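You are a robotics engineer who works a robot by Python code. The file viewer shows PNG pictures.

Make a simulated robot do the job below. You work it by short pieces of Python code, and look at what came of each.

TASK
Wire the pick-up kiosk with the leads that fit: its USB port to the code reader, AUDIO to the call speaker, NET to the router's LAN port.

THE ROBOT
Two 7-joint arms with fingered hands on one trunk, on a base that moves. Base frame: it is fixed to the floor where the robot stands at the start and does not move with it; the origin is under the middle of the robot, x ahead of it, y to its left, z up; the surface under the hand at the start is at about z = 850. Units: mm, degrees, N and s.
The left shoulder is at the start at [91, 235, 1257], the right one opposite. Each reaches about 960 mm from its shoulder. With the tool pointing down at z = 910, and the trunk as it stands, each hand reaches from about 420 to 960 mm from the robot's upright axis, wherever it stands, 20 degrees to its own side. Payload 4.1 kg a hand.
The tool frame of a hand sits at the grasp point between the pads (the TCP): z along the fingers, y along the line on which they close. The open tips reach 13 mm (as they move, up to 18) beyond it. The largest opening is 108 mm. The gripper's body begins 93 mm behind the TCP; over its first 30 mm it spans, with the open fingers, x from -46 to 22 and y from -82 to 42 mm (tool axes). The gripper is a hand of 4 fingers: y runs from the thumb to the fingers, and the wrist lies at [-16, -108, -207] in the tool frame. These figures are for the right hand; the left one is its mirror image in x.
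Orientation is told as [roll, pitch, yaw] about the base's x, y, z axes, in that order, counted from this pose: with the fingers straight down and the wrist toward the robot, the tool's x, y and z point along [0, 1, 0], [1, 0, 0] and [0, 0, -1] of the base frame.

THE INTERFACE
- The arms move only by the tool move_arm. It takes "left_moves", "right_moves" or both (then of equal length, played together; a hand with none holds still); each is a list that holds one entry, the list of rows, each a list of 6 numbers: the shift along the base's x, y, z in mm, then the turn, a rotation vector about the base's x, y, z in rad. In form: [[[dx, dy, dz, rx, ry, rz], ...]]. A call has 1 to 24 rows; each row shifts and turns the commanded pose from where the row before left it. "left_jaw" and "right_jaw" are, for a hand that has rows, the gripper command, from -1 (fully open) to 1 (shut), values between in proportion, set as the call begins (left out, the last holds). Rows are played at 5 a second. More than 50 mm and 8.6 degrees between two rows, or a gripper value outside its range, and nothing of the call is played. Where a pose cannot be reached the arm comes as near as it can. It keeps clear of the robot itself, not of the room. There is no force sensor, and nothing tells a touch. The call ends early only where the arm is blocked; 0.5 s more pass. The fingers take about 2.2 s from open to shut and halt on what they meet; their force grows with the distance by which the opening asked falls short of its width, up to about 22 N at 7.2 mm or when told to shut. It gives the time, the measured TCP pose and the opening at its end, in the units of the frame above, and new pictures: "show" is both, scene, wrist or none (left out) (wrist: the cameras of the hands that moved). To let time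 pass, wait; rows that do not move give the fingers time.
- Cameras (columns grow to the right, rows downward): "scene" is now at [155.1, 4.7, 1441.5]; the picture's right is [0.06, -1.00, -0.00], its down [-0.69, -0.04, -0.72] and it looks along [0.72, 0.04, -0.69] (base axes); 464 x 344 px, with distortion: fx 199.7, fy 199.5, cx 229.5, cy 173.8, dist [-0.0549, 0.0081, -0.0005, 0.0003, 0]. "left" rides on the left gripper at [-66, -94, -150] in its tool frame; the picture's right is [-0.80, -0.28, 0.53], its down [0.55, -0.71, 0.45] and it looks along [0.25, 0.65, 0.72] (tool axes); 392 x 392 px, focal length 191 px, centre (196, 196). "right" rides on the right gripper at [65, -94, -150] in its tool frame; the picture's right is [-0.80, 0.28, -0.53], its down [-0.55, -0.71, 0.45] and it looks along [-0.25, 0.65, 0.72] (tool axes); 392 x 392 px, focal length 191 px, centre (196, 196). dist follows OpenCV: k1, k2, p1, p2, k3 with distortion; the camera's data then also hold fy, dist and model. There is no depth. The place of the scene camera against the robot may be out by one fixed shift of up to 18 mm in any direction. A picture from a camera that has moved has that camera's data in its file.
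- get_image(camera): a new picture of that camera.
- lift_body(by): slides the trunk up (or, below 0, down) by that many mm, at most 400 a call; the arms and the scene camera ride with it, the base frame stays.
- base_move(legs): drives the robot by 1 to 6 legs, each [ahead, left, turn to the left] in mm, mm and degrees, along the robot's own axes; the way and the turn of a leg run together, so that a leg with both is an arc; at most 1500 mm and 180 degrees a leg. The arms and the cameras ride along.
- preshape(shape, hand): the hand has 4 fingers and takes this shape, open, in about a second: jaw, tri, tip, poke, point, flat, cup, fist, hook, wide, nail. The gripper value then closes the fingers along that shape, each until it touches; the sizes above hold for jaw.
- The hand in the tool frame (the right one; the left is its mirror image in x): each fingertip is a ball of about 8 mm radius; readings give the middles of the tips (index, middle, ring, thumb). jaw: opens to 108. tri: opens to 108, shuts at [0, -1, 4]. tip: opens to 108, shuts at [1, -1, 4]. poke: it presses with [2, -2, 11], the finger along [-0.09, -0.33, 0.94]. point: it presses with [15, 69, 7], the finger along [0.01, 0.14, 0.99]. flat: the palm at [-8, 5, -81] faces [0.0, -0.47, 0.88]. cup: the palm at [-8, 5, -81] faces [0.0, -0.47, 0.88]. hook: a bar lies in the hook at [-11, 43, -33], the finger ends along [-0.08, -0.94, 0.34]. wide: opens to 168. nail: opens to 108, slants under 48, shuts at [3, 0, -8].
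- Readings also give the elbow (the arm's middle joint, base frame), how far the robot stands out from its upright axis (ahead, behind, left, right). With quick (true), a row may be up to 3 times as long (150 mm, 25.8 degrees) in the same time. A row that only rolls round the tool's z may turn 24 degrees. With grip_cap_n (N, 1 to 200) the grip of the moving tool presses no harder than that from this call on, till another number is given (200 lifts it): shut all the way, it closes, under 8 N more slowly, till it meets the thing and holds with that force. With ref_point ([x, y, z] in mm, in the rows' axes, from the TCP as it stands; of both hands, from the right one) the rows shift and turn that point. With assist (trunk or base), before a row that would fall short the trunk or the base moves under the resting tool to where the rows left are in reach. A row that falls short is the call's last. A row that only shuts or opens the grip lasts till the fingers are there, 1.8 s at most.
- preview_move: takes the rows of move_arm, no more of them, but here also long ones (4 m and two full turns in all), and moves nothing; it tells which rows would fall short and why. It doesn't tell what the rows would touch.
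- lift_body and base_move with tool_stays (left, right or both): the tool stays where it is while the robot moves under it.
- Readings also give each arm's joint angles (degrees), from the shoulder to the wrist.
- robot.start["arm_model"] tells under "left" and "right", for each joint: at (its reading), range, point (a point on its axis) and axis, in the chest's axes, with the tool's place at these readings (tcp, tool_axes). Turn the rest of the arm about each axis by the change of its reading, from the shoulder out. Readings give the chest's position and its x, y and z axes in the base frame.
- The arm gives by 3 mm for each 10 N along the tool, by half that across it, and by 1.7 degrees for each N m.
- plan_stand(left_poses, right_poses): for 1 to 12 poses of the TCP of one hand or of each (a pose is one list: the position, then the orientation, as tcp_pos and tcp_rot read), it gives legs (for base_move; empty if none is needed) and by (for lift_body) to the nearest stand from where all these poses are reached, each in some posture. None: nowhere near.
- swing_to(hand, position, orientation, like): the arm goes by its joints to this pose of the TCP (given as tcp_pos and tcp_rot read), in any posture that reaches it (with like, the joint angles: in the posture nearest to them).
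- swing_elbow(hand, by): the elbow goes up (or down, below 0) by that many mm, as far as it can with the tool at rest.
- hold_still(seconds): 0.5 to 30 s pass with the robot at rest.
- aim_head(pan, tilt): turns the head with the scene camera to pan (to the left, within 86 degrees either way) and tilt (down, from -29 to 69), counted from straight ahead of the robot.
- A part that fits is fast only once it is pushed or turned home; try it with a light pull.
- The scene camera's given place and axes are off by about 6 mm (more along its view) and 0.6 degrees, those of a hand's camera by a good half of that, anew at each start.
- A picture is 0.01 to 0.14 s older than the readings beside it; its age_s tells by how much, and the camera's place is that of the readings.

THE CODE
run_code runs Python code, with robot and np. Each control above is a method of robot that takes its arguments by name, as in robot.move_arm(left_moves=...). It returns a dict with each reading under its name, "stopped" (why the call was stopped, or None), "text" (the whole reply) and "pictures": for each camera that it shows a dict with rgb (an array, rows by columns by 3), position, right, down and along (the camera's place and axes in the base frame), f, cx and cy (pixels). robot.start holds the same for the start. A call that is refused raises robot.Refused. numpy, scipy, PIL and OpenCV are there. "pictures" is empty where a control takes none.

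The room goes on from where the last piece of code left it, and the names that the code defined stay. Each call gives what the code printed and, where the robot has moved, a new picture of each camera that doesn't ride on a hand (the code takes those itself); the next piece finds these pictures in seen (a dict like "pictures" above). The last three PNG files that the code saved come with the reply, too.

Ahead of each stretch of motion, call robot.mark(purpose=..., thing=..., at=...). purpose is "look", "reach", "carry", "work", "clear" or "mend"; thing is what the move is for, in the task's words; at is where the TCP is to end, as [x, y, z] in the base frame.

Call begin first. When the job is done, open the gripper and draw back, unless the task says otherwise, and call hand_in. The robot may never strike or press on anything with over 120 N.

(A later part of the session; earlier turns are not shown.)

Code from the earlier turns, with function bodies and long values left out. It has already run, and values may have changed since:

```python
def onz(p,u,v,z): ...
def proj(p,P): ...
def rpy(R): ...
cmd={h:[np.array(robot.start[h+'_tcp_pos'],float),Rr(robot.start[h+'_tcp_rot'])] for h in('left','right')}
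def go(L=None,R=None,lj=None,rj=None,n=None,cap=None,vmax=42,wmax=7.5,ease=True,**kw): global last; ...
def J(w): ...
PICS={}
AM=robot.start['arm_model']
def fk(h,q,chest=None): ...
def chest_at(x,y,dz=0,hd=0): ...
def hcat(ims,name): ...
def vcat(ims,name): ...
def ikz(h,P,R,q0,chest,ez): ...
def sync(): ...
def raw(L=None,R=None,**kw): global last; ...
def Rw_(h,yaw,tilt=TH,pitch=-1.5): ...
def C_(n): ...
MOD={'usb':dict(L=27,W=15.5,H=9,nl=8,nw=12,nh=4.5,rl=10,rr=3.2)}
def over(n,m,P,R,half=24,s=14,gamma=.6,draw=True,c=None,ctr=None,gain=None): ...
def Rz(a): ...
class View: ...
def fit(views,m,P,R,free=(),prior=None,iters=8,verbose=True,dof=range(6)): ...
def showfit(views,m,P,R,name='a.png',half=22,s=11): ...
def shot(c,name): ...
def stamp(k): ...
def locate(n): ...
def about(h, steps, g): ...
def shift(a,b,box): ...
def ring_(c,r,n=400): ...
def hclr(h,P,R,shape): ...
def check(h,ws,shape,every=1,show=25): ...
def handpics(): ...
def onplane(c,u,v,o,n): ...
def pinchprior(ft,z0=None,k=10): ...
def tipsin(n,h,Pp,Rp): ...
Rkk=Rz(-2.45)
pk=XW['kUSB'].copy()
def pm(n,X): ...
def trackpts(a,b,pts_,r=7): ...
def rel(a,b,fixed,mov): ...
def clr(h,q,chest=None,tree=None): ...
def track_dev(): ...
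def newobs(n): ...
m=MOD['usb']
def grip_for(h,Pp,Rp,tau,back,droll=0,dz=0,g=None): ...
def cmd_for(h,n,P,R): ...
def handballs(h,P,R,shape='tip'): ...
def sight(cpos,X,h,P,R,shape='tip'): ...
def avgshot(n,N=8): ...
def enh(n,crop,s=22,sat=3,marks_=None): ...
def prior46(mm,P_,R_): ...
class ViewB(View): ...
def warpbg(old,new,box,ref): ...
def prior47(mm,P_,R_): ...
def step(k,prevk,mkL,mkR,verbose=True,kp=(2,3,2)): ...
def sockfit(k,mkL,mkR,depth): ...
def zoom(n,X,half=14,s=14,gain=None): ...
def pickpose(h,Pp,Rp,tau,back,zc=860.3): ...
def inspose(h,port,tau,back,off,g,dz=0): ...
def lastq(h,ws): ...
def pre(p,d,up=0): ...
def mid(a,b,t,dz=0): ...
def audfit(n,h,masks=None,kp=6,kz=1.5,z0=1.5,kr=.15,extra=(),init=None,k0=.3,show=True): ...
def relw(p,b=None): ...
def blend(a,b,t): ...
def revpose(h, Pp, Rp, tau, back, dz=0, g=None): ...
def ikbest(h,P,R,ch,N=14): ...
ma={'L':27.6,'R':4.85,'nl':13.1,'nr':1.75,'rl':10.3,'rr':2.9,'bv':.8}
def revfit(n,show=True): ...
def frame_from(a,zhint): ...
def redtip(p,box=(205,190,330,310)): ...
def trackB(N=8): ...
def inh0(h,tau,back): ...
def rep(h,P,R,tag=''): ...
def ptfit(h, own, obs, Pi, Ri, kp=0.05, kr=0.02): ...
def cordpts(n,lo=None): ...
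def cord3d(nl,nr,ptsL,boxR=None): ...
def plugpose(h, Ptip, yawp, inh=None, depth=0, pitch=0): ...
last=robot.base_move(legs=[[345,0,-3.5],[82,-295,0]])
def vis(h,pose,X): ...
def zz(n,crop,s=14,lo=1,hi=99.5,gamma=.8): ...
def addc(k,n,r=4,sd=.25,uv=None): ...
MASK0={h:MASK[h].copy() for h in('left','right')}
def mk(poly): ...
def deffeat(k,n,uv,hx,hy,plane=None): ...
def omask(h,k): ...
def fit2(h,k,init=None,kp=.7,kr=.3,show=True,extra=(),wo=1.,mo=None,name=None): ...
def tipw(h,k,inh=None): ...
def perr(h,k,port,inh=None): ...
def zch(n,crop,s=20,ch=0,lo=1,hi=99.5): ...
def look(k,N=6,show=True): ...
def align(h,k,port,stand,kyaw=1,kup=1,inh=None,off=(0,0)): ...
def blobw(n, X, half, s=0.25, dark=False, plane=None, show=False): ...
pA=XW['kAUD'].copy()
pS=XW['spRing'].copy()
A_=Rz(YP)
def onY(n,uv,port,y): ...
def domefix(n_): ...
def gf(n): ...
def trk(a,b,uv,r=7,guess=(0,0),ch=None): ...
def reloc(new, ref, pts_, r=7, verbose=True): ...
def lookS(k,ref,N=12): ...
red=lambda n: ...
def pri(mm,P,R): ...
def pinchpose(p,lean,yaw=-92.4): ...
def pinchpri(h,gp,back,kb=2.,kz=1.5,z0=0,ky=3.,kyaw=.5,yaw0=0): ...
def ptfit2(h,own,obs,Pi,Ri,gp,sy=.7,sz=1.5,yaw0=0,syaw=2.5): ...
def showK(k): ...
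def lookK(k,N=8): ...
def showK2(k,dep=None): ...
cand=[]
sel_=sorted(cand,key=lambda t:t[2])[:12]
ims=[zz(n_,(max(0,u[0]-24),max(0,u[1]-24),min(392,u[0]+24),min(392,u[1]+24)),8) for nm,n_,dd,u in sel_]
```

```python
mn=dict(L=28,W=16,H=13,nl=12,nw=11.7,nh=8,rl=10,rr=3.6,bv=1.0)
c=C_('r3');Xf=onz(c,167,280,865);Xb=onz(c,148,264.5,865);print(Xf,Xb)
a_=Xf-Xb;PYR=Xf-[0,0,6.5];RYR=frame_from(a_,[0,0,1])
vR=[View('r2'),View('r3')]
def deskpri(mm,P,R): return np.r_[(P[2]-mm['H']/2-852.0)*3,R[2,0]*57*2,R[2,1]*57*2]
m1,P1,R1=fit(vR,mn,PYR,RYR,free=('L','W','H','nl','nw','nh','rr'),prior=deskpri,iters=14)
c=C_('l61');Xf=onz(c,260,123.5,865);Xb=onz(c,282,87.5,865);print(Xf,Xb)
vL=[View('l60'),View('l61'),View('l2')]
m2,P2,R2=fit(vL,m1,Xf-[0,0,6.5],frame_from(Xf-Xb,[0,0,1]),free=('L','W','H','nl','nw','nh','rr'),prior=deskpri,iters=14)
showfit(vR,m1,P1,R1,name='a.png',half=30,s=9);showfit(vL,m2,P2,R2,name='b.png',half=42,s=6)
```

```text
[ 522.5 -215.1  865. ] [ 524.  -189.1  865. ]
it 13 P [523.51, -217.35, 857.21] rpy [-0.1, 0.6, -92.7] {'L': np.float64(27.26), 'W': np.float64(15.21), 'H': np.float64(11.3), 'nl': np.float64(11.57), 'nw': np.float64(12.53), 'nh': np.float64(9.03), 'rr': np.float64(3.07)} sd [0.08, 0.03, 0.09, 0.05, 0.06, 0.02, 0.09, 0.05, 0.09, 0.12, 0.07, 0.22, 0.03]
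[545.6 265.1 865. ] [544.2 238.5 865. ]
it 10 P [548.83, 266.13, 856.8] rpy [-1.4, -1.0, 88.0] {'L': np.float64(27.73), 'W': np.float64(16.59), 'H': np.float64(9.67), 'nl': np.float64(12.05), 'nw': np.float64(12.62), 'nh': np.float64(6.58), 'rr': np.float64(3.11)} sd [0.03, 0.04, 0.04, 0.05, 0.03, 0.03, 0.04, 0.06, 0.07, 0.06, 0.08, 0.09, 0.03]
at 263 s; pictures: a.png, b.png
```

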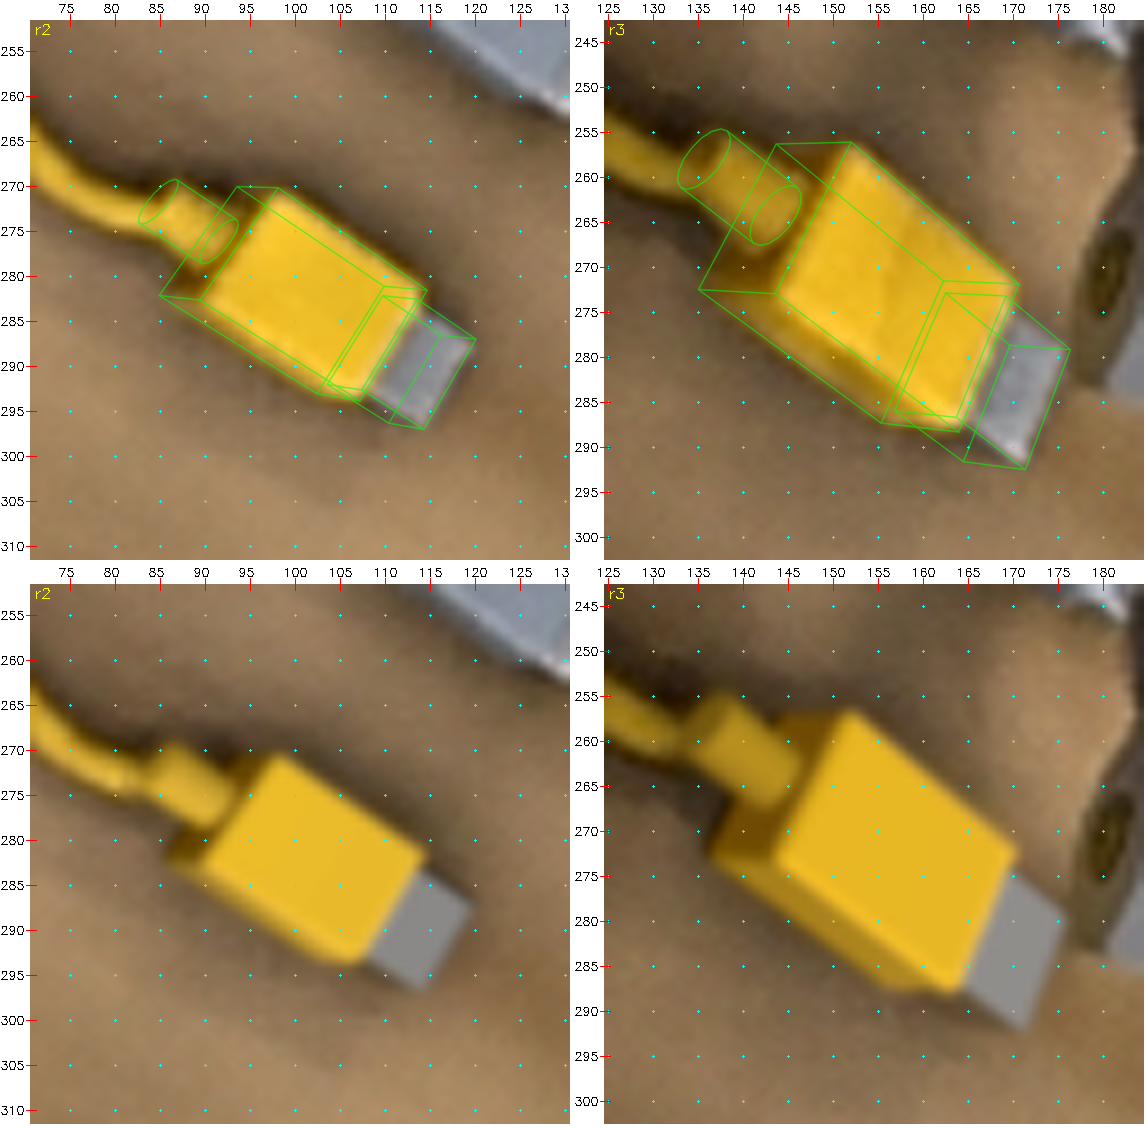

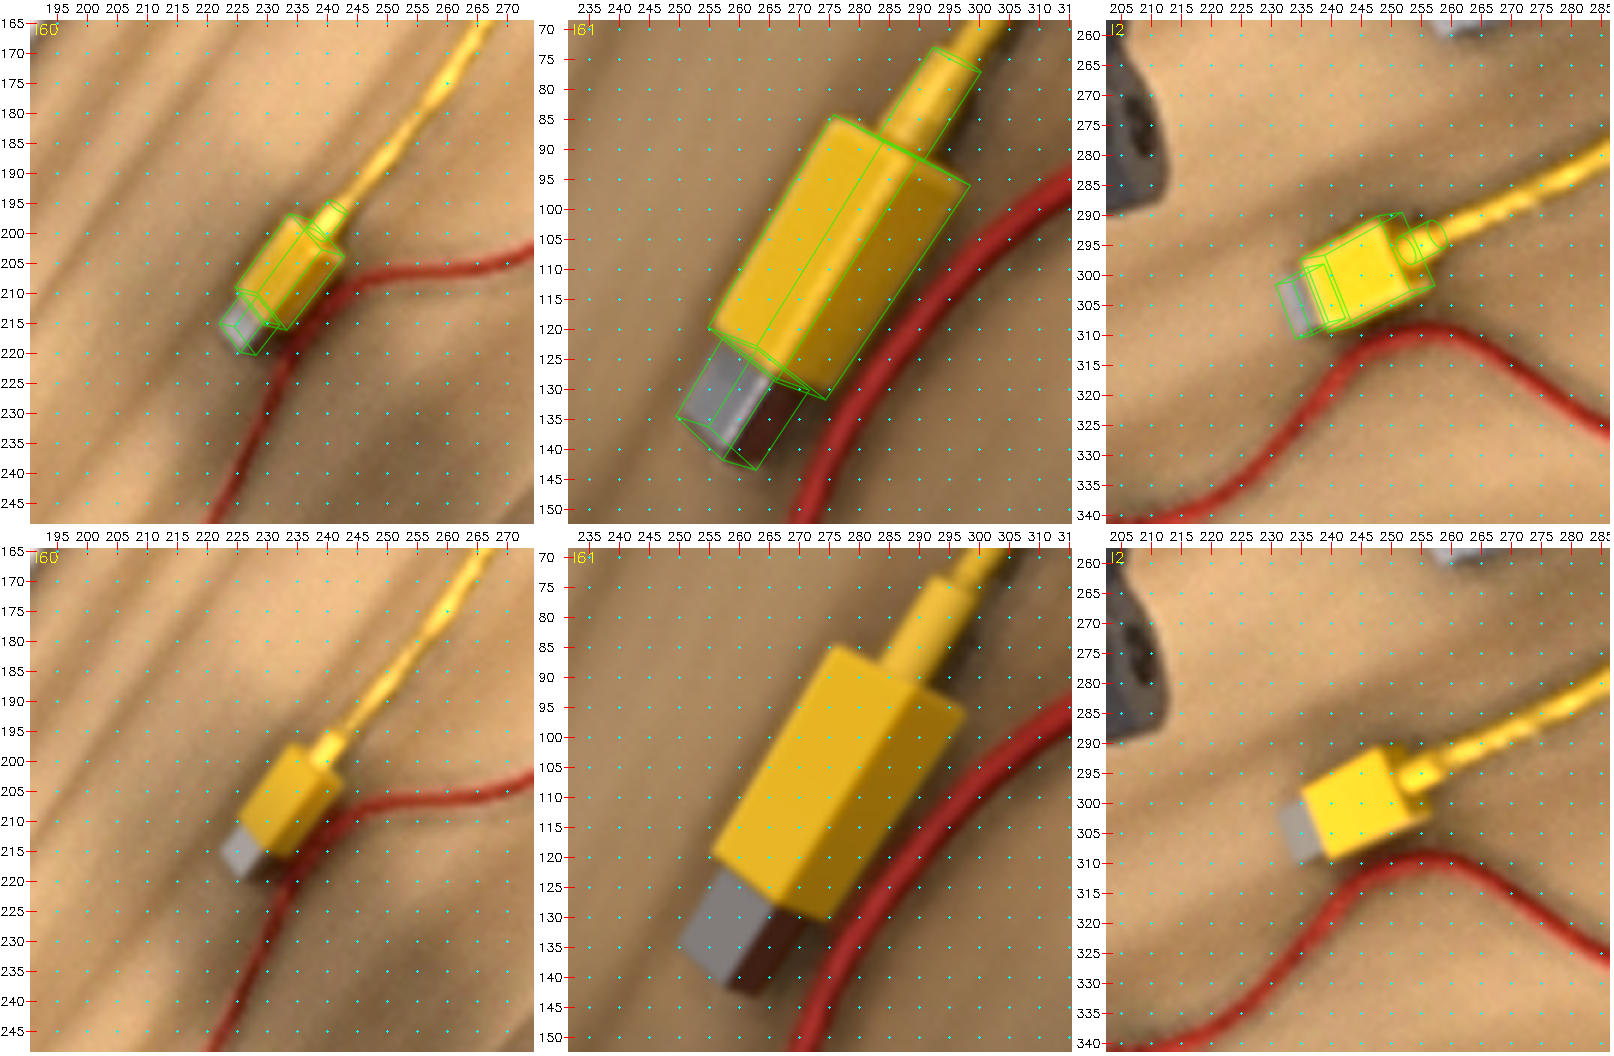

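```python
mn=dict(L=27.6,W=15.5,H=11.4,nl=12,nw=12,nh=8,rl=10,rr=3.1,bv=1.0);MOD['net']=mn
_,PYR,RYR=fit([View('r99'),View('l99'),View('r67')],mn,P1,R1,prior=deskpri,iters=20)
_,PYL,RYL=fit([View('r99')],mn,P2,R2,prior=deskpri,iters=20)
showfit([View('r99'),View('l99'),View('r67')],mn,PYR,RYR,name='a.png',half=24,s=9)
def flat(P,R):
    yaw=np.degrees(np.arctan2(R[1,0],R[0,0]));return np.array([P[0],P[1],857.7]),Rz(yaw)
YR=flat(PYR,RYR);YL=flat(P2,R2)
gR=grip_for('right',*YR,24,19,0,2.9);gL=grip_for('left',*YL,24,19,0,2.9)
print(gR[0],rpy(gR[1]),gL[0],rpy(gL[1]),hclr('right',*gR,'tip'))
for b in[(-200,-120,0),(-150,-120,0),(-150,-60,0),(-100,-60,0),(-100,-120,0),(-200,-60,0),(-150,0,0),(-150,-60,-15),(-100,-100,10)]:
    ch=chest_at(b[0],b[1],68,b[2]);o=[]
    for h,ip in(('left',gL),('right',gR)):
        rs=ikbest(h,*ip,ch,N=8)
        o.append((h,[(round(r_[0]),min(clr(h,r_[-1] if len(np.ravel(r_[-1]))==7 else r_[1],ch))) for r_ in rs[:1]] if False else rs[:2]))
    print(b,o)
    break
```

```text
it 19 P [523.35, -216.8, 857.04] rpy [6.1, 1.6, -92.0] {} sd [0.03, 0.07, 0.1, 0.07, 0.06, 0.05]
it 19 P [547.65, 262.93, 857.8] rpy [-0.2, -0.1, 87.1] {} sd [0.5, 0.3, 0.27, 0.13, 0.11, 0.23]
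[ 524.  -197.1  864.7] [-24.   0.  -2.] [548.2 246.4 864.7] [24.  0. -2.] {'kiosk': (241, 10), 'speaker': (405, 6), 'reader': (201, 11), 'router': (512, 6), 'roller': (424, 6), 'printer': (74, 6), 'lid': (74, 9)}
(-200, -120, 0) [('left', [(np.float64(56.3452906549591), array([ 49.2,  47.4, -73.3,  78.6,  21.5, -58.7,  56. ])), (np.float64(48.81855681164751), array([ 32.7,  28.1, -30.4,  73.8,   3.5, -66.2,  24.2]))]), ('right', [(np.float64(38.857194657662944), array([  83.7,   16.4, -108.1,   56.2, -123.9,   62.3, -107.5])), (np.float64(36.01145318555034), array([ 64.6,  20.3, -89.6,  73. ,  28.7, -79. ,  77.5]))])]
at 263 s; pictures: a.png
```

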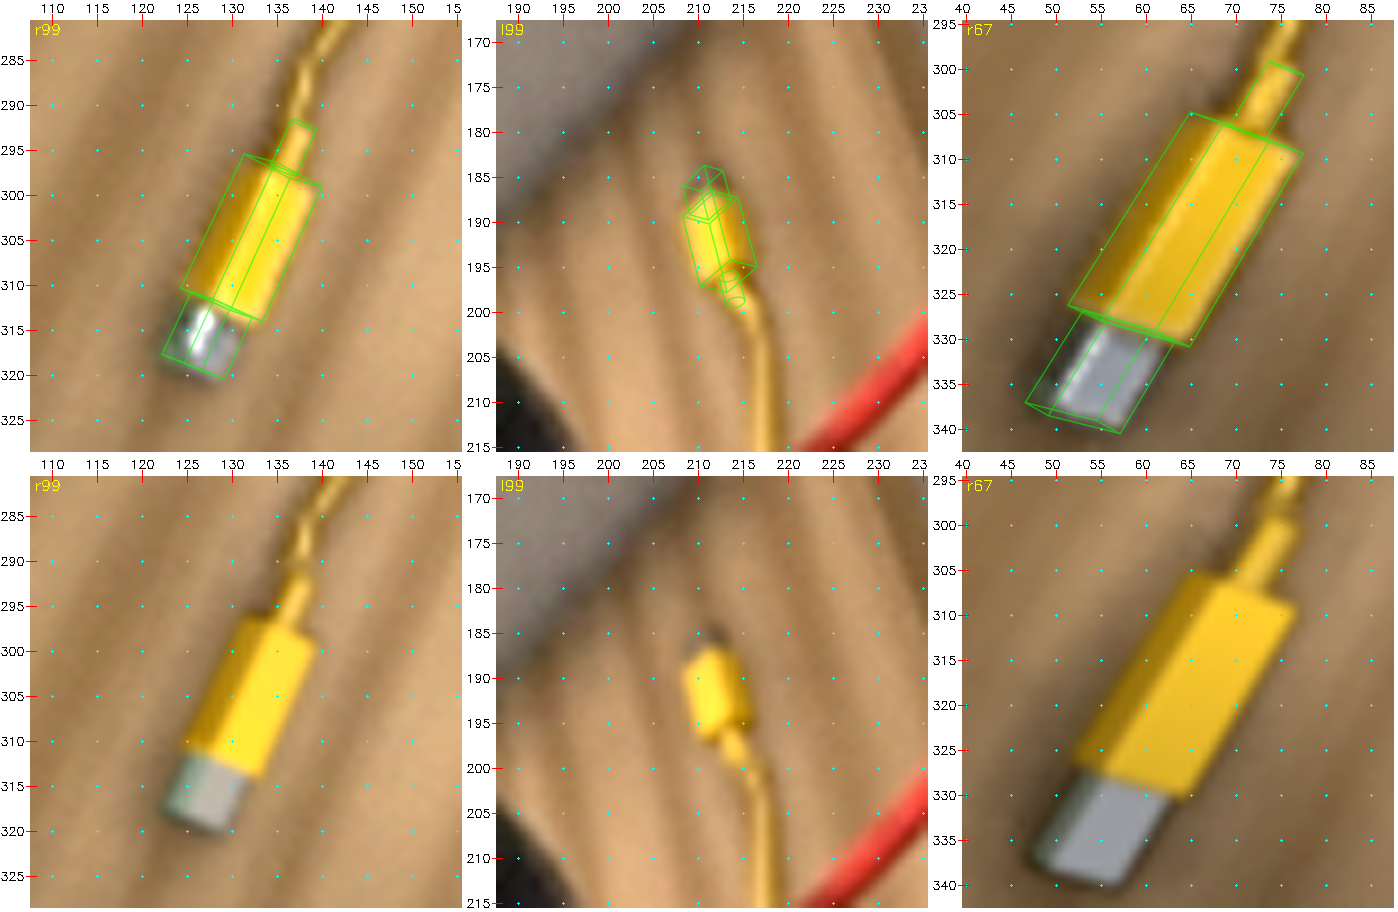

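```python
qLg=np.array([49.2,47.4,-73.3,78.6,21.5,-58.7,56.]);qRg=np.array([64.6,20.3,-89.6,73.,28.7,-79.,77.5])
for b in[(-200,-120,0),(-150,-120,0),(-150,-60,0),(-100,-60,0),(-200,-40,0),(-150,0,0),(-100,-120,0),(-50,-100,0)]:
    ch=chest_at(b[0],b[1],68,b[2]);o=[]
    for ez in(1080,1150,1220,1280):
        ql,el,ml=ikz('left',*gL,qLg,ch,ez);qr,er,mr=ikz('right',*gR,qRg,ch,ez)
        pl_=fk('left',ql,ch)[2][3];pr_=fk('right',qr,ch)[2][3]
        o.append(f"L m{ml:.0f} y{pl_[1]:.0f} z{pl_[2]:.0f} | R m{mr:.0f} lid{min(clr('right',qr,ch))} {pr_.round().astype(int).tolist()}")
    print(b);[print('   ',x_) for x_ in o]
print(AM['left']['range'])
```

```text
(-200, -120, 0)
    L m50 y305 z1080 | R m31 lid80 [187, -370, 1080]
    L m56 y340 z1150 | R m35 lid80 [230, -393, 1150]
    L m52 y341 z1220 | R m42 lid73 [259, -381, 1220]
    L m27 y316 z1280 | R m23 lid74 [272, -342, 1280]
(-150, -120, 0)
    L m46 y341 z1080 | R m24 lid80 [233, -407, 1080]
    L m51 y371 z1150 | R m28 lid64 [276, -420, 1150]
    L m53 y373 z1220 | R m36 lid51 [306, -404, 1220]
    L m31 y351 z1280 | R m26 lid52 [322, -368, 1280]
(-150, -60, 0)
    L m41 y377 z1080 | R m26 lid80 [219, -398, 1080]
    L m46 y403 z1150 | R m30 lid71 [262, -412, 1150]
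    L m50 y401 z1220 | R m37 lid56 [295, -399, 1220]
    L m30 y376 z1280 | R m27 lid54 [315, -365, 1280]
(-100, -60, 0)
    L m37 y405 z1080 | R m21 lid72 [259, -423, 1080]
    L m41 y428 z1150 | R m25 lid52 [304, -431, 1150]
    L m42 y425 z1220 | R m31 lid35 [339, -415, 1220]
    L m30 y400 z1280 | R m27 lid34 [362, -379, 1280]
(-200, -40, 0)
    L m45 y351 z1080 | R m33 lid80 [175, -359, 1080]
    L m49 y382 z1150 | R m37 lid80 [215, -382, 1150]
    L m48 y379 z1220 | R m44 lid80 [246, -372, 1220]
    L m26 y350 z1280 | R m26 lid76 [267, -338, 1280]
(-150, 0, 0)
    L m37 y406 z1080 | R m29 lid80 [200, -382, 1080]
    L m41 y429 z1150 | R m33 lid80 [240, -399, 1150]
    L m47 y423 z1220 | R m39 lid66 [276, -389, 1220]
    L m28 y394 z1280 | R m28 lid61 [301, -358, 1280]
(-100, -120, 0)
    L m43 y368 z1080 | R m18 lid64 [277, -432, 1080]
    L m44 y396 z1150 | R m22 lid39 [322, -438, 1150]
    L m43 y397 z1220 | R m30 lid27 [354, -419, 1220]
    L m33 y377 z1280 | R m27 lid30 [371, -382, 1280]
(-50, -100, 0)
    L m36 y403 z1080 | R m13 lid45 [316, -447, 1080]
    L m35 y428 z1150 | R m18 lid3 [363, -448, 1150]
    L m34 y428 z1220 | R m25 lid5 [398, -425, 1220]
    L m31 y406 z1280 | R m26 lid12 [419, -386, 1280]
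[[-66.0, 170.0], [-23.0, 147.0], [-147.0, 147.0], [2.0, 144.0], [-164.0, 164.0], [-115.0, 115.0], [-172.0, 172.0]]
at 263 s; pictures: none, as the robot has not moved
```

```python
bx,by,bh=last['robot x, y, heading'];sync()
tL=(relw([620,320,1030]),gL[1]);tR=(relw([620,-90,1140]),gR[1])
Pl,Rl=cmd['left'];Pr_,Rr_=cmd['right']
wsL=[(Pl+[-8,0,26],Rl),(Pl+[-18,15,95],blend(Rl,tL[1],.1)),(np.array([735,-260,1025.]),blend(Rl,tL[1],.55)),tL]
wsR=[(Pr_+[-6,0,35],Rr_),(Pr_+[-8,10,110],blend(Rr_,tR[1],.2)),(np.array([725,-545,1100.]),blend(Rr_,tR[1],.6)),tR]
check('left',wsL,'tip',2);check('right',wsR,'tip',2)
qR=lastq('right',wsR);qL=lastq('left',wsL);print(qL,qR)
for t in np.linspace(0,1,9):
    b=np.array([bx,by])*(1-t)+np.array([-170,-110])*t;ch=chest_at(*b,68,0);P,R,pp=fk('right',qR,ch);Pl2,Rl2,ppl=fk('left',qL,ch)
    print(b.round(),min(clr('right',qR,ch)),hclr('right',P,R,'tip')['lid'],pp[3].round(),'L',min(clr('left',qL,ch)),ppl[3].round(),Pl2.round())
```

```text
0 [ 735. -430.  914.] e 0 m 38 lid 41 ez [ 515.   -5. 1132.] {'kiosk': (15, 0)}
2 [ 724. -414.  989.] e 0 m 28 lid 27 ez [ 514.    6. 1139.] {}
4 [ 726. -374. 1009.] e 0 m 23 lid 23 ez [ 519.   28. 1171.] {}
6 [ 731. -313. 1020.] e 0 m 20 lid 27 ez [ 514.   61. 1209.] {}
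8 [ 736. -251. 1025.] e 0 m 18 lid 45 ez [ 503.   89. 1240.] {}
10 [ 739. -187. 1028.] e 0 m 17 lid 73 ez [ 489.  112. 1271.] {}
12 [ 743. -118. 1030.] e 0 m 18 lid 109 ez [ 471.  133. 1298.] {}
14 [ 745.  -65. 1030.] e 0 m 21 lid 140 ez [ 456.  147. 1314.] {}
0 [ 719. -600.  945.] e 0 m 26 lid 203 ez [ 428. -939. 1283.] {'speaker': (22, 6)}
2 [ 715. -594. 1013.] e 0 m 17 lid 185 ez [ 419. -947. 1304.] {}
4 [ 716. -581. 1054.] e 0 m 12 lid 165 ez [ 441. -933. 1327.] {}
6 [ 721. -562. 1082.] e 0 m 10 lid 136 ez [ 472. -907. 1311.] {}
8 [ 726. -540. 1104.] e 0 m 11 lid 126 ez [ 515. -861. 1348.] {}
10 [ 734. -514. 1123.] e 0 m 15 lid 138 ez [ 546. -796. 1418.] {}
12 [ 743. -482. 1137.] e 0 m 23 lid 164 ez [ 560. -720. 1472.] {}
13 [ 745. -475. 1140.] e 0 m 25 lid 170 ez [ 561. -703. 1480.] {}
[ 68.1  69.1 -88.2 123.4  32.  -79.   73.7] [ 109.5   40.6 -107.2  118.5   65.4  -83.9   97.6]
[ 125. -385.] 174 (214, 15) [ 561. -701. 1485.] L 144 [ 458.  149. 1317.] [ 748.  -63. 1034.]
[  88. -350.] 159 (188, 15) [ 524. -666. 1485.] L 156 [ 421.  183. 1317.] [ 711.  -29. 1034.]
[  51. -316.] 151 (159, 5) [ 487. -632. 1485.] L 163 [ 384.  218. 1317.] [ 674.    6. 1034.]
[  15. -282.] 148 (123, 4) [ 450. -597. 1485.] L 183 [ 347.  252. 1317.] [ 637.   40. 1034.]
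[ -22. -247.] 133 (88, 4) [ 413. -563. 1485.] L 211 [ 310.  286. 1317.] [ 600.   74. 1034.]
[ -59. -213.] 129 (59, 4) [ 376. -529. 1485.] L 242 [ 273.  321. 1317.] [ 563.  109. 1034.]
[ -96. -179.] 120 (37, 3) [ 339. -494. 1485.] L 277 [ 236.  355. 1317.] [ 526.  143. 1034.]
[-133. -144.] 127 (52, 3) [ 302. -460. 1485.] L 316 [ 199.  389. 1317.] [ 489.  177. 1034.]
[-170. -110.] 144 (79, 0) [ 265. -426. 1485.] L 358 [ 162.  424. 1317.] [ 452.  212. 1034.]
at 263 s; pictures: none, as the robot has not moved
```

```python
wsL=[(Pl+[-7,0,28],Rl),(Pl+[-3,15,95],Rw_('left',-84,20,0)),(np.array([742,-260,1025.]),blend(Rl,tL[1],.6)),tL]
check('left',wsL,'tip',2)
robot.mark(purpose='clear',thing='audio plug in the kiosk',at=(Pl+[-7,0,28]).round().tolist())
raw(L=[list(A_@[.8,0,0]),[0,0,0],[0,0,0]],left_jaw=J(32))
assert last['left_width']>22
robot.mark(purpose='reach',thing='network lead',at=tL[0].round().tolist())
go(L=wsL,R=wsR)
print(last['left_elbow'],last['right_elbow'],last['left_joint angles'],last['right_joint angles'])
look('124',4)
```

```text
0 [ 735. -430.  915.] e 0 m 38 lid 41 ez [ 513.   -5. 1129.] {'kiosk': (15, 0)}
2 [ 739. -415.  988.] e 0 m 33 lid 76 ez [ 532.   -1. 1167.] {}
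4 [ 740. -382. 1007.] e 0 m 28 lid 60 ez [ 530.   19. 1185.] {}
6 [ 741. -332. 1018.] e 0 m 23 lid 45 ez [ 526.   46. 1213.] {}
8 [ 742. -273. 1024.] e 0 m 20 lid 42 ez [ 517.   71. 1242.] {}
10 [ 743. -208. 1027.] e 0 m 18 lid 63 ez [ 504.   96. 1273.] {}
12 [ 744. -128. 1029.] e 0 m 19 lid 103 ez [ 479.  126. 1299.] {}
14 [ 745.  -65. 1030.] e 0 m 21 lid 140 ez [ 456.  147. 1314.] {}
left pos [ 741.9 -429.5  892. ] rot [30.3, 0.0, -92.6] err [-0.6  0.4 -1.1] [0.2 0.1 0.1] w 33.8 [[0.5, 23.2, 4.0], [1.5, -24.6, 3.1]]
left n 15 pos [ 743.   -64.6 1029.6] rot [23.7, 0.1, -1.8] err [-2.3  0.2 -0.4] [-0.3  0.1  0.2] w 33.5
right n 15 pos [ 746.1 -472.7 1138.9] rot [-24.1, 0.2, -1.7] err [ 0.8  2.1 -1.1] [-0.1  0.2  0.3] w 31.9
[438.2, 149.8, 1245.7] [579.0, -736.0, 1390.4] [52.3, 65.1, -68.2, 123.3, 28.6, -86.8, 64.0] [92.8, 41.4, -88.1, 118.7, 57.5, -100.4, 90.1]
['po3', 'po4', 'po7', 'po14', 'po17', 'po21', 'po26', 'po28', 'po30', 'po31', 'po33', 'po34', 'po39', 'po40', 'winNLp', 'winFLp', 'winFRp']
l124 17 dp [ 0.8  0.6 -0.3] rms 1.15 tcp-cmd [-1.1  0.2 -1. ]
['kLabU', 'kLabA', 'kLabN', 'winFRp', 'scrT0', 'scrT1', 'scrT2', 'scrT3', 'spkU', 'spkA', 'spkNp', 'spkIO', 'spkAU']
r124 13 dp [-0.1  0.2 -0.1] rms 1.14 tcp-cmd [ 0.6  1.9 -0.6]
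at 269 s; pictures: scene, a.png
```

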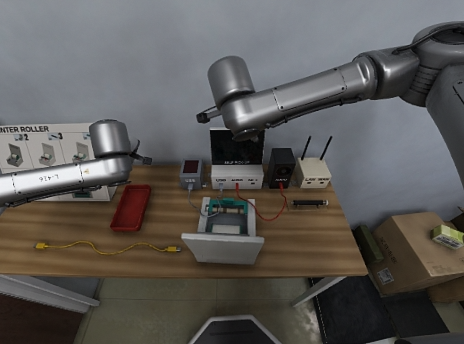

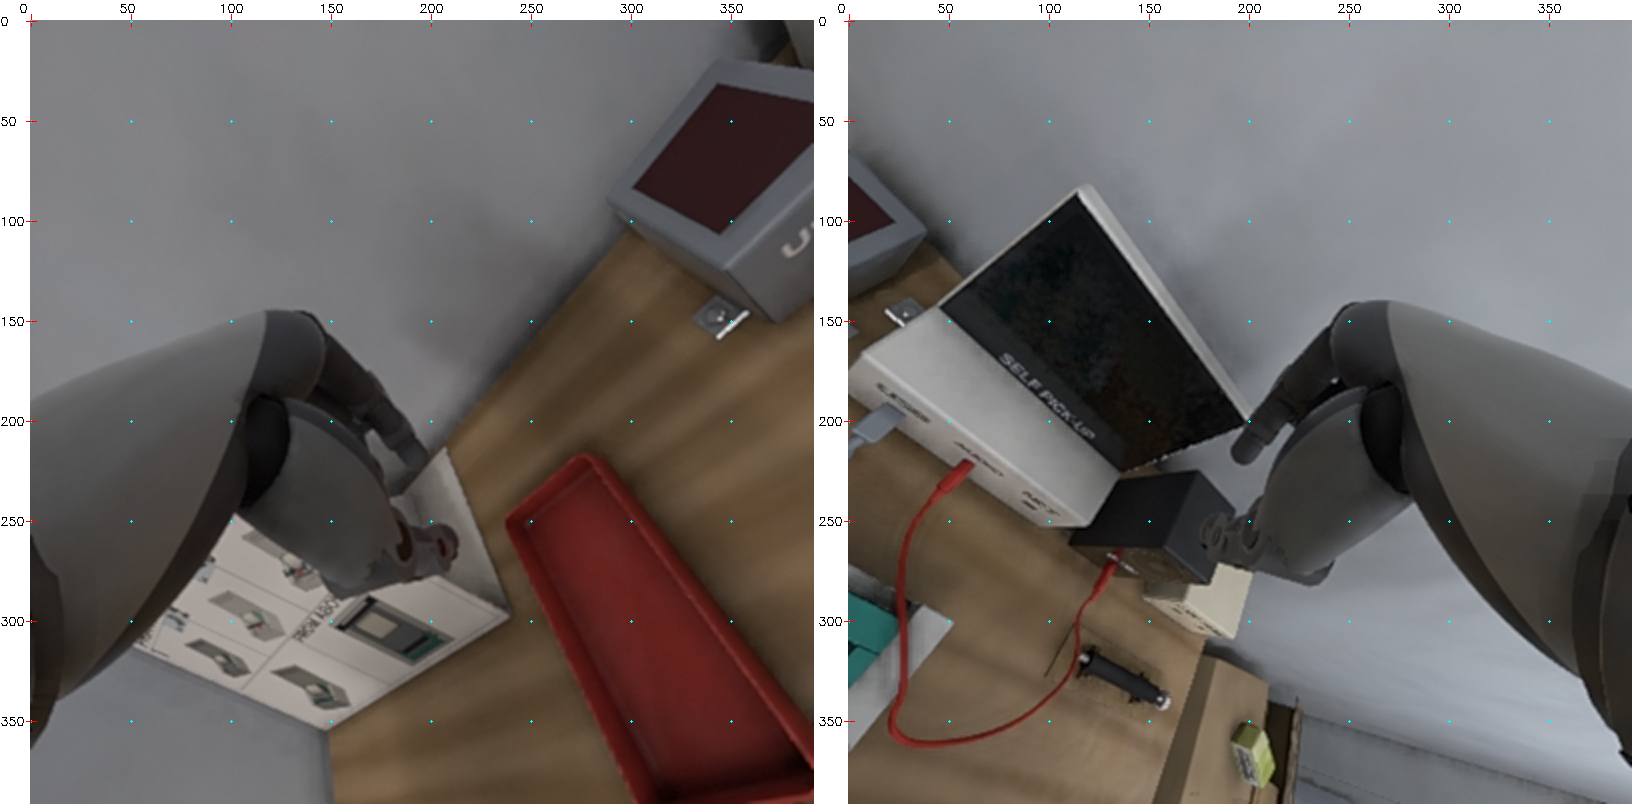

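```python
shot('scene','s124')
hcat([over('r124',ma,pA,A_,24,12),over('r124',ma,pS,A_,24,12),over('r124',m,pk,Rkk,24,12)],'a.png')
qR=np.array(last['right_joint angles']);qL=np.array(last['left_joint angles'])
for t in np.linspace(0,1,7):
    b=np.array([bx,by])*(1-t)+np.array([-170,-110])*t;ch=chest_at(*b,68,0);P,R,pp=fk('right',qR,ch);Pl2,Rl2,ppl=fk('left',qL,ch)
    print(b.round(),min(clr('right',qR,ch)),hclr('right',P,R,'tip')['lid'],'L',min(clr('left',qL,ch)),ppl[3].round())
```

```text
[ 125. -385.] 166 (210, 15) L 130 [ 440.  153. 1245.]
[  76. -339.] 148 (177, 15) L 153 [ 391.  199. 1245.]
[  27. -293.] 143 (131, 4) L 173 [ 342.  244. 1245.]
[ -22. -247.] 131 (84, 4) L 210 [ 292.  290. 1245.]
[ -72. -202.] 121 (47, 3) L 252 [ 243.  336. 1245.]
[-121. -156.] 122 (44, 3) L 303 [ 194.  382. 1245.]
[-170. -110.] 143 (79, 0) L 359 [ 145.  428. 1245.]
at 269 s; pictures: a.png
```

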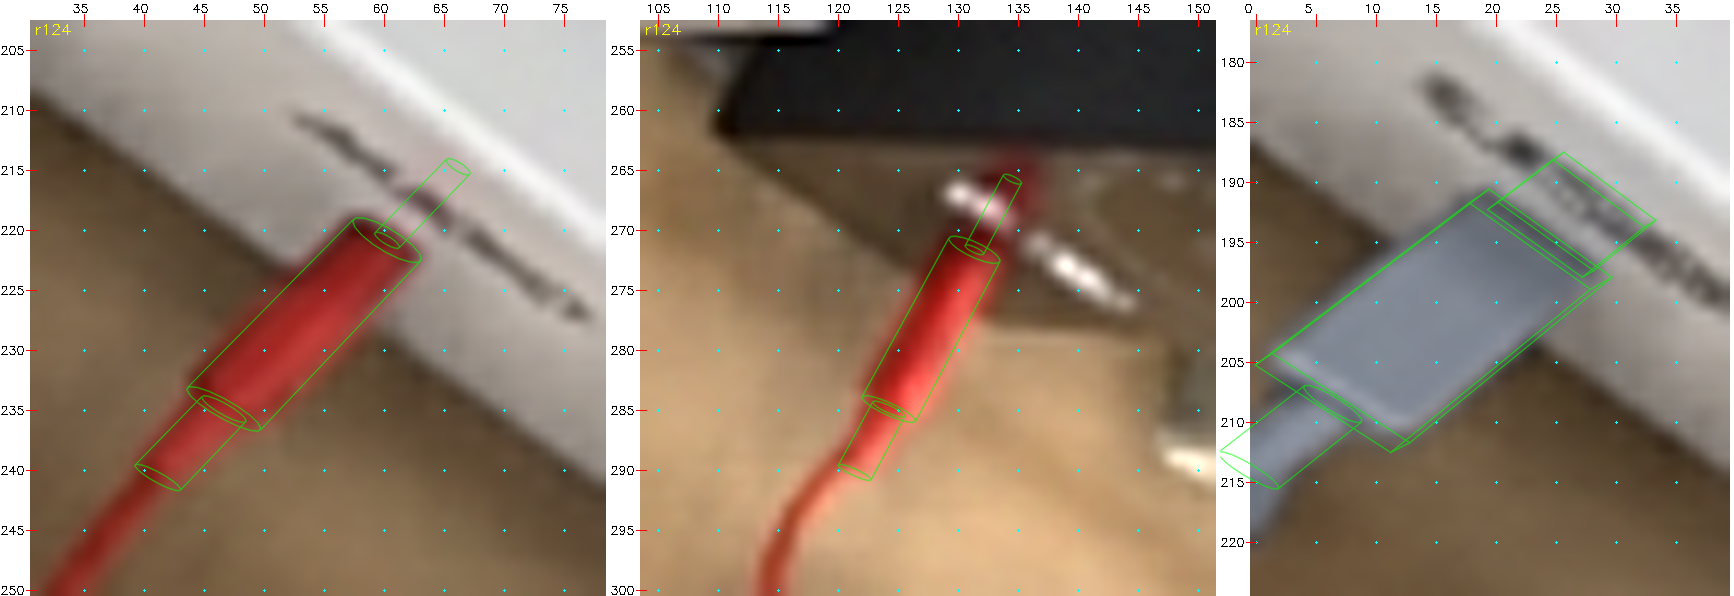

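```python
robot.mark(purpose='reach',thing='network lead',at=[450,200,1030])
last=robot.base_move(legs=[[-170-bx,-118-by,0]]);sync();print(last['stopped'],last['robot x, y, heading'],last['left_elbow'],cmd['left'][0],cmd['right'][0])
bx,by,bh=last['robot x, y, heading']
look('125',4)
pL_=pre(gL,38);pR_=pre(gR,38)
wsL=[((cmd['left'][0]+pL_[0])/2+[15,0,10],gL[1]),pL_];wsR=[(np.array([495,-180,1030.]),gR[1]),pR_]
check('left',wsL,'tip',2);check('right',wsR,'tip',1,60)
```

```text
None [-168.5, -106.9, -0.3] [150.2, 424.2, 1243.0] [ 455.6  203.4 1028.4] [ 453.2 -204.8 1138.2]
['po0', 'po1', 'po2', 'po3', 'po4', 'po5', 'po7', 'po8', 'po10', 'po11', 'po12', 'po14', 'po15', 'po17', 'po21', 'po23', 'po24', 'po26', 'po27', 'po28', 'po30', 'po31', 'po33', 'po34', 'po35', 'po38', 'po39', 'po40', 'po44']
l125 29 dp [ 0.5  0.  -0.1] rms 1.26 tcp-cmd [ 0.3 -0.1 -1. ]
['kLabU', 'rLab', 'po39', 'winNLp', 'winNRp', 'winFLp', 'winFRp', 'scrT0', 'spkU', 'spkS', 'spkB', 'spkA', 'spkAU']
r125 13 dp [-0.1 -0.2 -0.6] rms 0.78 tcp-cmd [-0.1 -0.8 -0.1]
0 [ 475.  207. 1016.] e 0 m 26 lid 393 ez [ 175.  414. 1294.] {}
2 [527. 221. 956.] e 0 m 41 lid 382 ez [ 188.  391. 1240.] {}
4 [548. 231. 899.] e 0 m 48 lid 382 ez [ 182.  372. 1183.] {}
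0 [ 461. -199. 1121.] e 0 m 28 lid 217 ez [ 276. -426. 1461.] {}
1 [ 475. -189. 1088.] e 0 m 31 lid 191 ez [ 287. -414. 1431.] {}
2 [ 487. -182. 1055.] e 0 m 31 lid 165 ez [ 295. -406. 1397.] {}
3 [ 498. -180. 1021.] e 0 m 31 lid 137 ez [ 300. -404. 1360.] {}
4 [ 507. -180.  987.] e 0 m 32 lid 109 ez [ 301. -403. 1322.] {}
5 [ 515. -180.  951.] e 0 m 32 lid 85 ez [ 298. -402. 1281.] {}
6 [ 522. -181.  916.] e 0 m 32 lid 68 ez [ 291. -399. 1239.] {}
7 [ 525. -182.  899.] e 0 m 33 lid 65 ez [ 285. -398. 1218.] {}
at 272 s; pictures: scene, a.png
```

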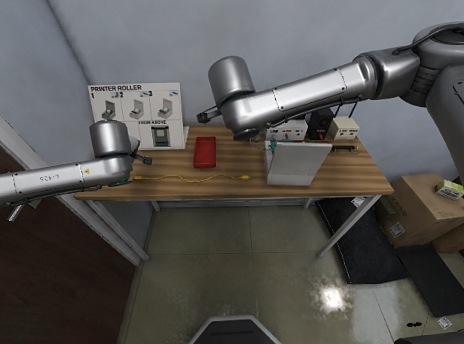

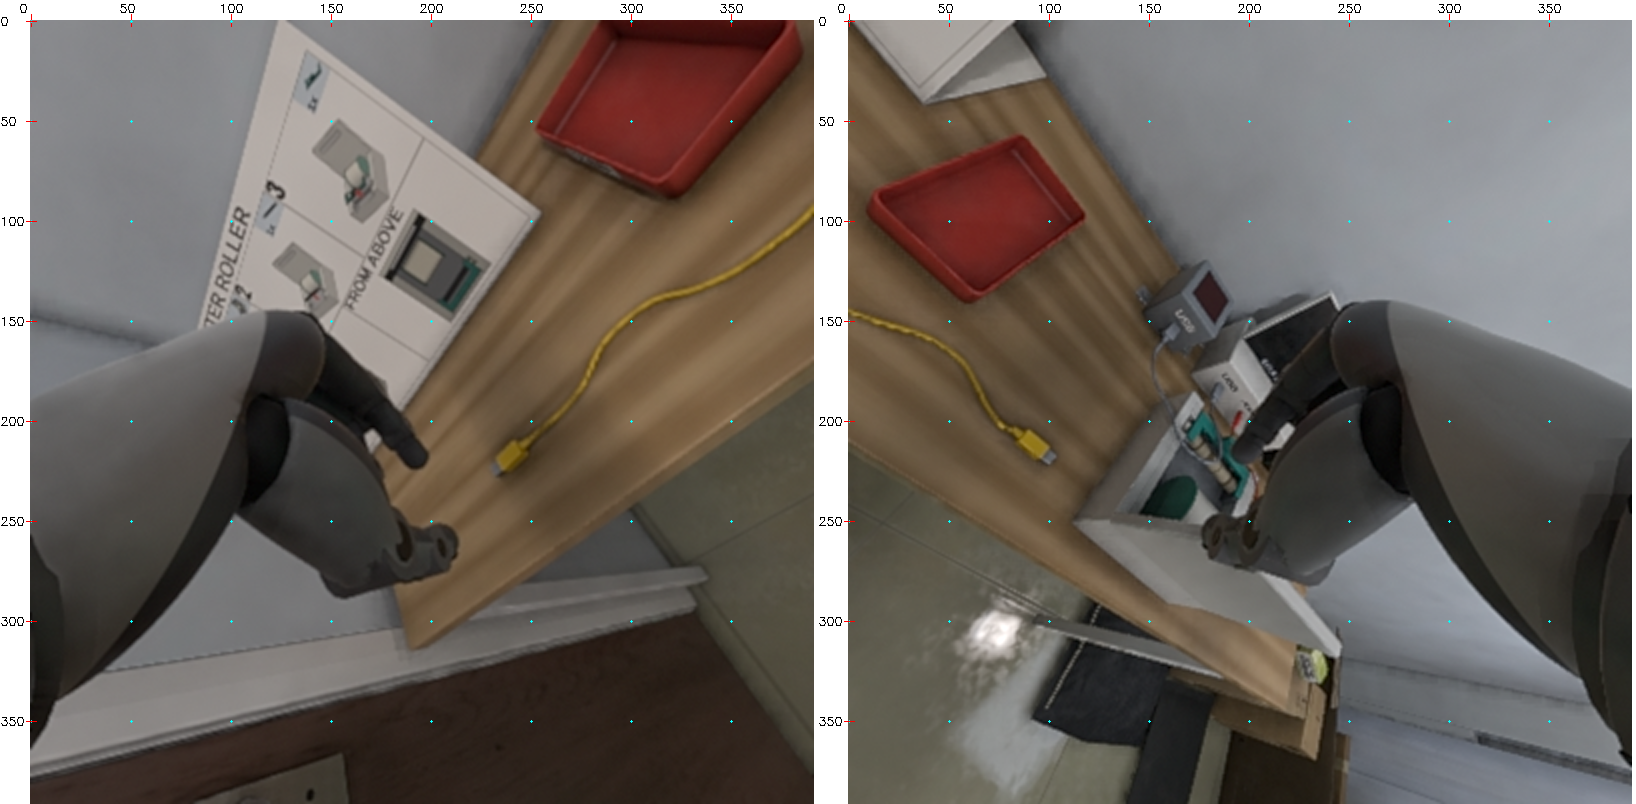

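```python
def deskpri(mm,P,R): return np.r_[(P[2]-857.5)*3,R[2,0]*57*4,R[2,1]*57*4]
_,P,R=fit([View('l125',rgb=PICS['l125']['rgbf'])],mn,*YL,prior=deskpri,iters=20);YL=flat(P,R)
_,P,R=fit([View('r125',rgb=PICS['r125']['rgbf']),View('r99')],mn,*YR,prior=deskpri,iters=20);YR=flat(P,R)
gR=grip_for('right',*YR,24,19,0,2.9);gL=grip_for('left',*YL,24,19,0,2.9)
pL_=pre(gL,35);pR_=pre(gR,35);pL_=(pL_[0]+[-7,0,0],pL_[1]);pR_=(pR_[0]+[-7,0,0],pR_[1])
wsL=[((cmd['left'][0]+pL_[0])/2+[15,0,10],gL[1]),pL_];wsR=[(np.array([492,-180,1030.]),gR[1]),pR_]
robot.mark(purpose='reach',thing='network lead plugs',at=pL_[0].round().tolist())
go(L=wsL,R=wsR);print(last['left_elbow'],last['right_elbow'],clr('right',np.array(last['right_joint angles'])))
look('126',4,show=False)
hcat([over('l126',mn,*YL,40,10),over('r126',mn,*YR,40,10)],'a.png');None
```

```text
it 19 P [547.7, 264.78, 857.08] rpy [-0.1, -0.0, 86.4] {} sd [0.1, 0.1, 0.11, 0.06, 0.06, 0.07]
it 15 P [523.84, -217.81, 856.2] rpy [0.8, 0.1, -92.0] {} sd [0.05, 0.08, 0.11, 0.06, 0.05, 0.05]
left n 8 pos [537.8 232.5 895.8] rot [23.7, 0.2, -3.4] err [-0.8  1.6 -0.8] [-0.3  0.2  0.2] w 33.5
right n 8 pos [ 514.9 -182.2  897.5] rot [-24.1, -0.2, -2.0] err [-3.1  1.7  0.9] [-0.1 -0.2  0. ] w 31.9
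[167.6, 380.6, 1178.9] [287.6, -399.9, 1238.4] [143, 72, 129, 95, 97, 137]
['po0', 'po1', 'po3', 'po4', 'po7', 'po8', 'po10', 'po14', 'po15', 'po17', 'po21', 'po24', 'po26', 'po28', 'po30', 'po31', 'po33', 'po39', 'po40', 'po44']
l126 20 dp [-0.1 -0.7  0.9] rms 0.94 tcp-cmd [-1.8  0.8 -0.4]
[]
at 274 s; pictures: scene, a.png
```

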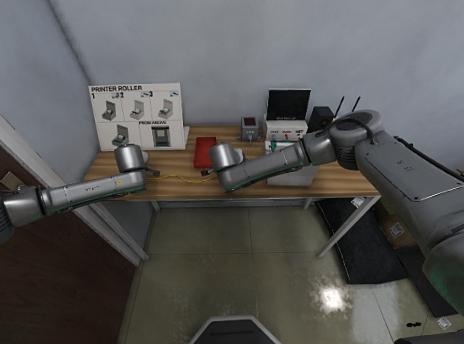

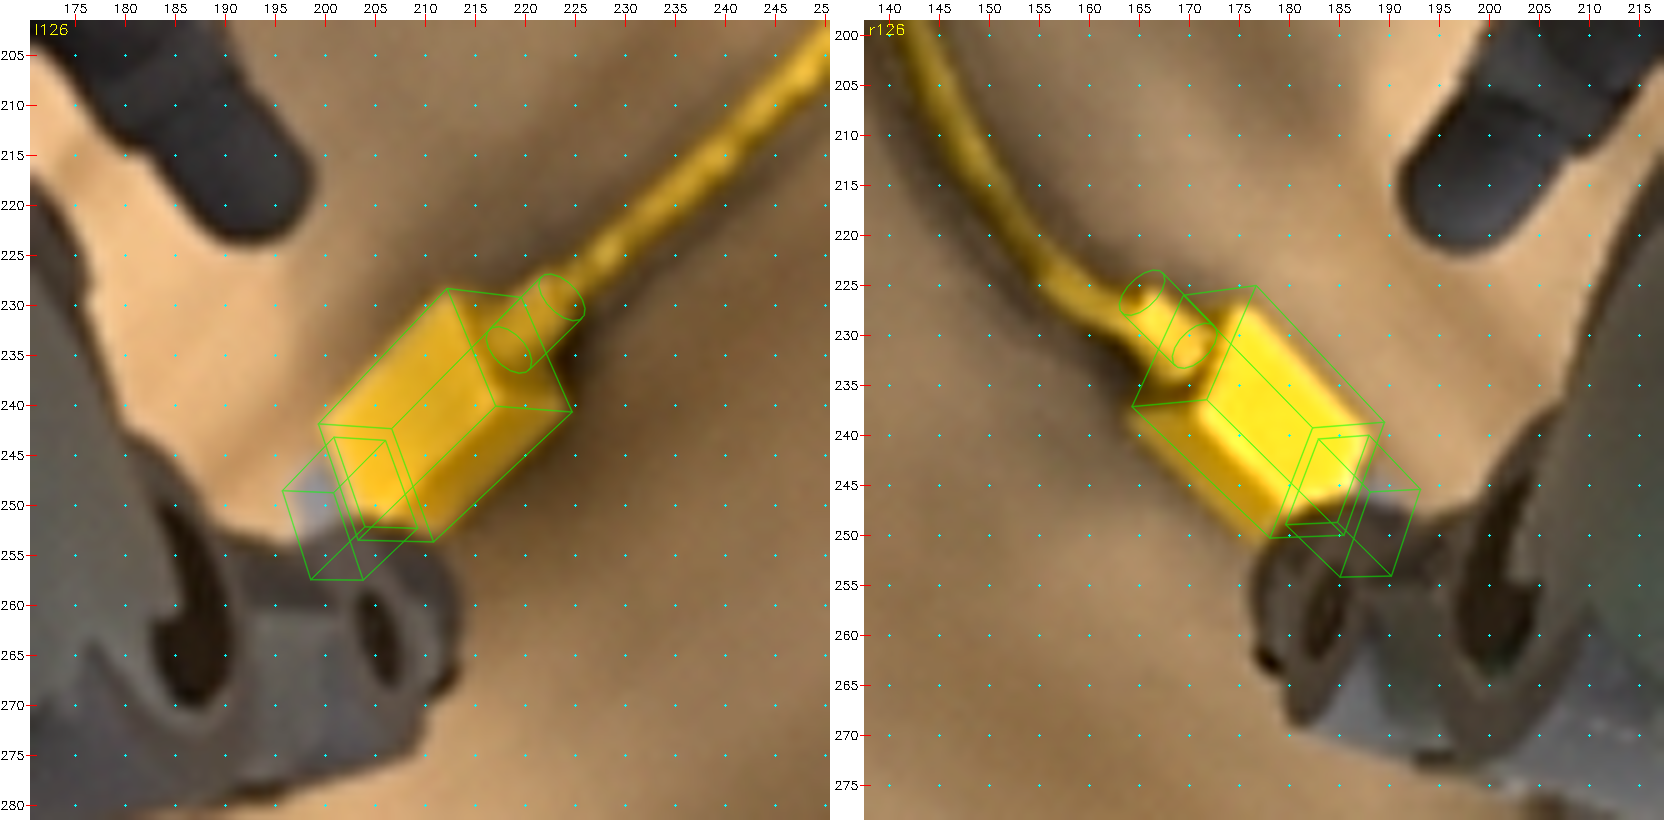

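```python
def deskpri(mm,P,R): return np.r_[(P[2]-856.9)*4,R[2,0]*57*4,R[2,1]*57*4]
def flat(P,R):
    yaw=np.degrees(np.arctan2(R[1,0],R[0,0]));return np.array([P[0],P[1],856.9]),Rz(yaw)
_,P,R=fit([View('l126',[[(185,250),(196,252.5),(201,250.5),(207,250.5),(212,253),(216,260),(216,280),(180,280)]],rgb=PICS['l126']['rgbf'])],mn,*YL,prior=deskpri,iters=20);YL=flat(P,R)
_,P,R=fit([View('r126',[[(175,253),(179,247.5),(185,245),(193,247),(200,245),(205,275),(174,275)]],rgb=PICS['r126']['rgbf'])],mn,*YR,prior=deskpri,iters=20);YR=flat(P,R)
gpL=np.array([-.3,-1.5,3.7]);gpR=np.array([.5,-1.2,3.8])
gL=grip_for('left',*YL,24,19.5,0,2.5,g=gpL);gR=grip_for('right',*YR,24,19.5,0,2.5,g=gpR)
cL=cmd_for('left','l126',*gL);cR=cmd_for('right','r126',*gR);print(gL[0],cL[0],gR[0],cR[0])
# the tracking error shrinks on small slow moves, so only half of it is carried over
cL=((cL[0]+gL[0])/2,cL[1]);cR=((cR[0]+gR[0])/2,cR[1])
robot.mark(purpose='reach',thing='network lead plugs',at=gL[0].round().tolist())
go(L=[pre(cL,14),cL],R=[pre(cR,14),cR],n=5)
look('127',4,show=False)
print(last['left_fingertips'],last['right_fingertips'])
hcat([over('l127',mn,*YL,36,11),over('r127',mn,*YR,36,11)],'a.png');None
```

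```text
it 7 P [547.78, 265.42, 856.97] rpy [-0.4, -0.4, 87.9] {} sd [0.16, 0.1, 0.15, 0.06, 0.05, 0.07]
it 13 P [521.99, -218.19, 856.22] rpy [-0.1, 0.0, -92.7] {} sd [0.12, 0.07, 0.1, 0.05, 0.05, 0.05]
[548.5 244.6 862.9] [550.3 243.8 863.3] [ 524.1 -197.7  863.1] [ 526.5 -199.   861.5]
left n 5 pos [547.  245.  863.3] rot [24.1, -0.4, -2.5] err [-2.4  0.8  0.2] [-0.3 -0.2 -0.3] w 33.6
right n 5 pos [ 523.6 -197.7  864.4] rot [-24.0, 0.0, -2.9] err [-1.7  0.6  2.1] [-0.1 -0.2 -0.1] w 31.9
['po1', 'po3', 'po7', 'po8', 'po10', 'po14', 'po17', 'po21', 'po24', 'po26', 'po28', 'po30', 'po31', 'po33', 'po40', 'po44']
l127 16 dp [1.  0.3 0.5] rms 1.3 tcp-cmd [-2.   1.3  0.6]
[]
[[0.5, 23.2, 4.0], [10.7, -5.3, -52.1], [26.9, -7.8, -59.5], [1.5, -24.6, 3.1]] [[0.1, 23.4, 4.9], [-9.1, -4.6, -51.6], [-27.0, -9.2, -60.0], [-1.4, -23.9, 2.8]]
at 275 s; pictures: scene, a.png
```

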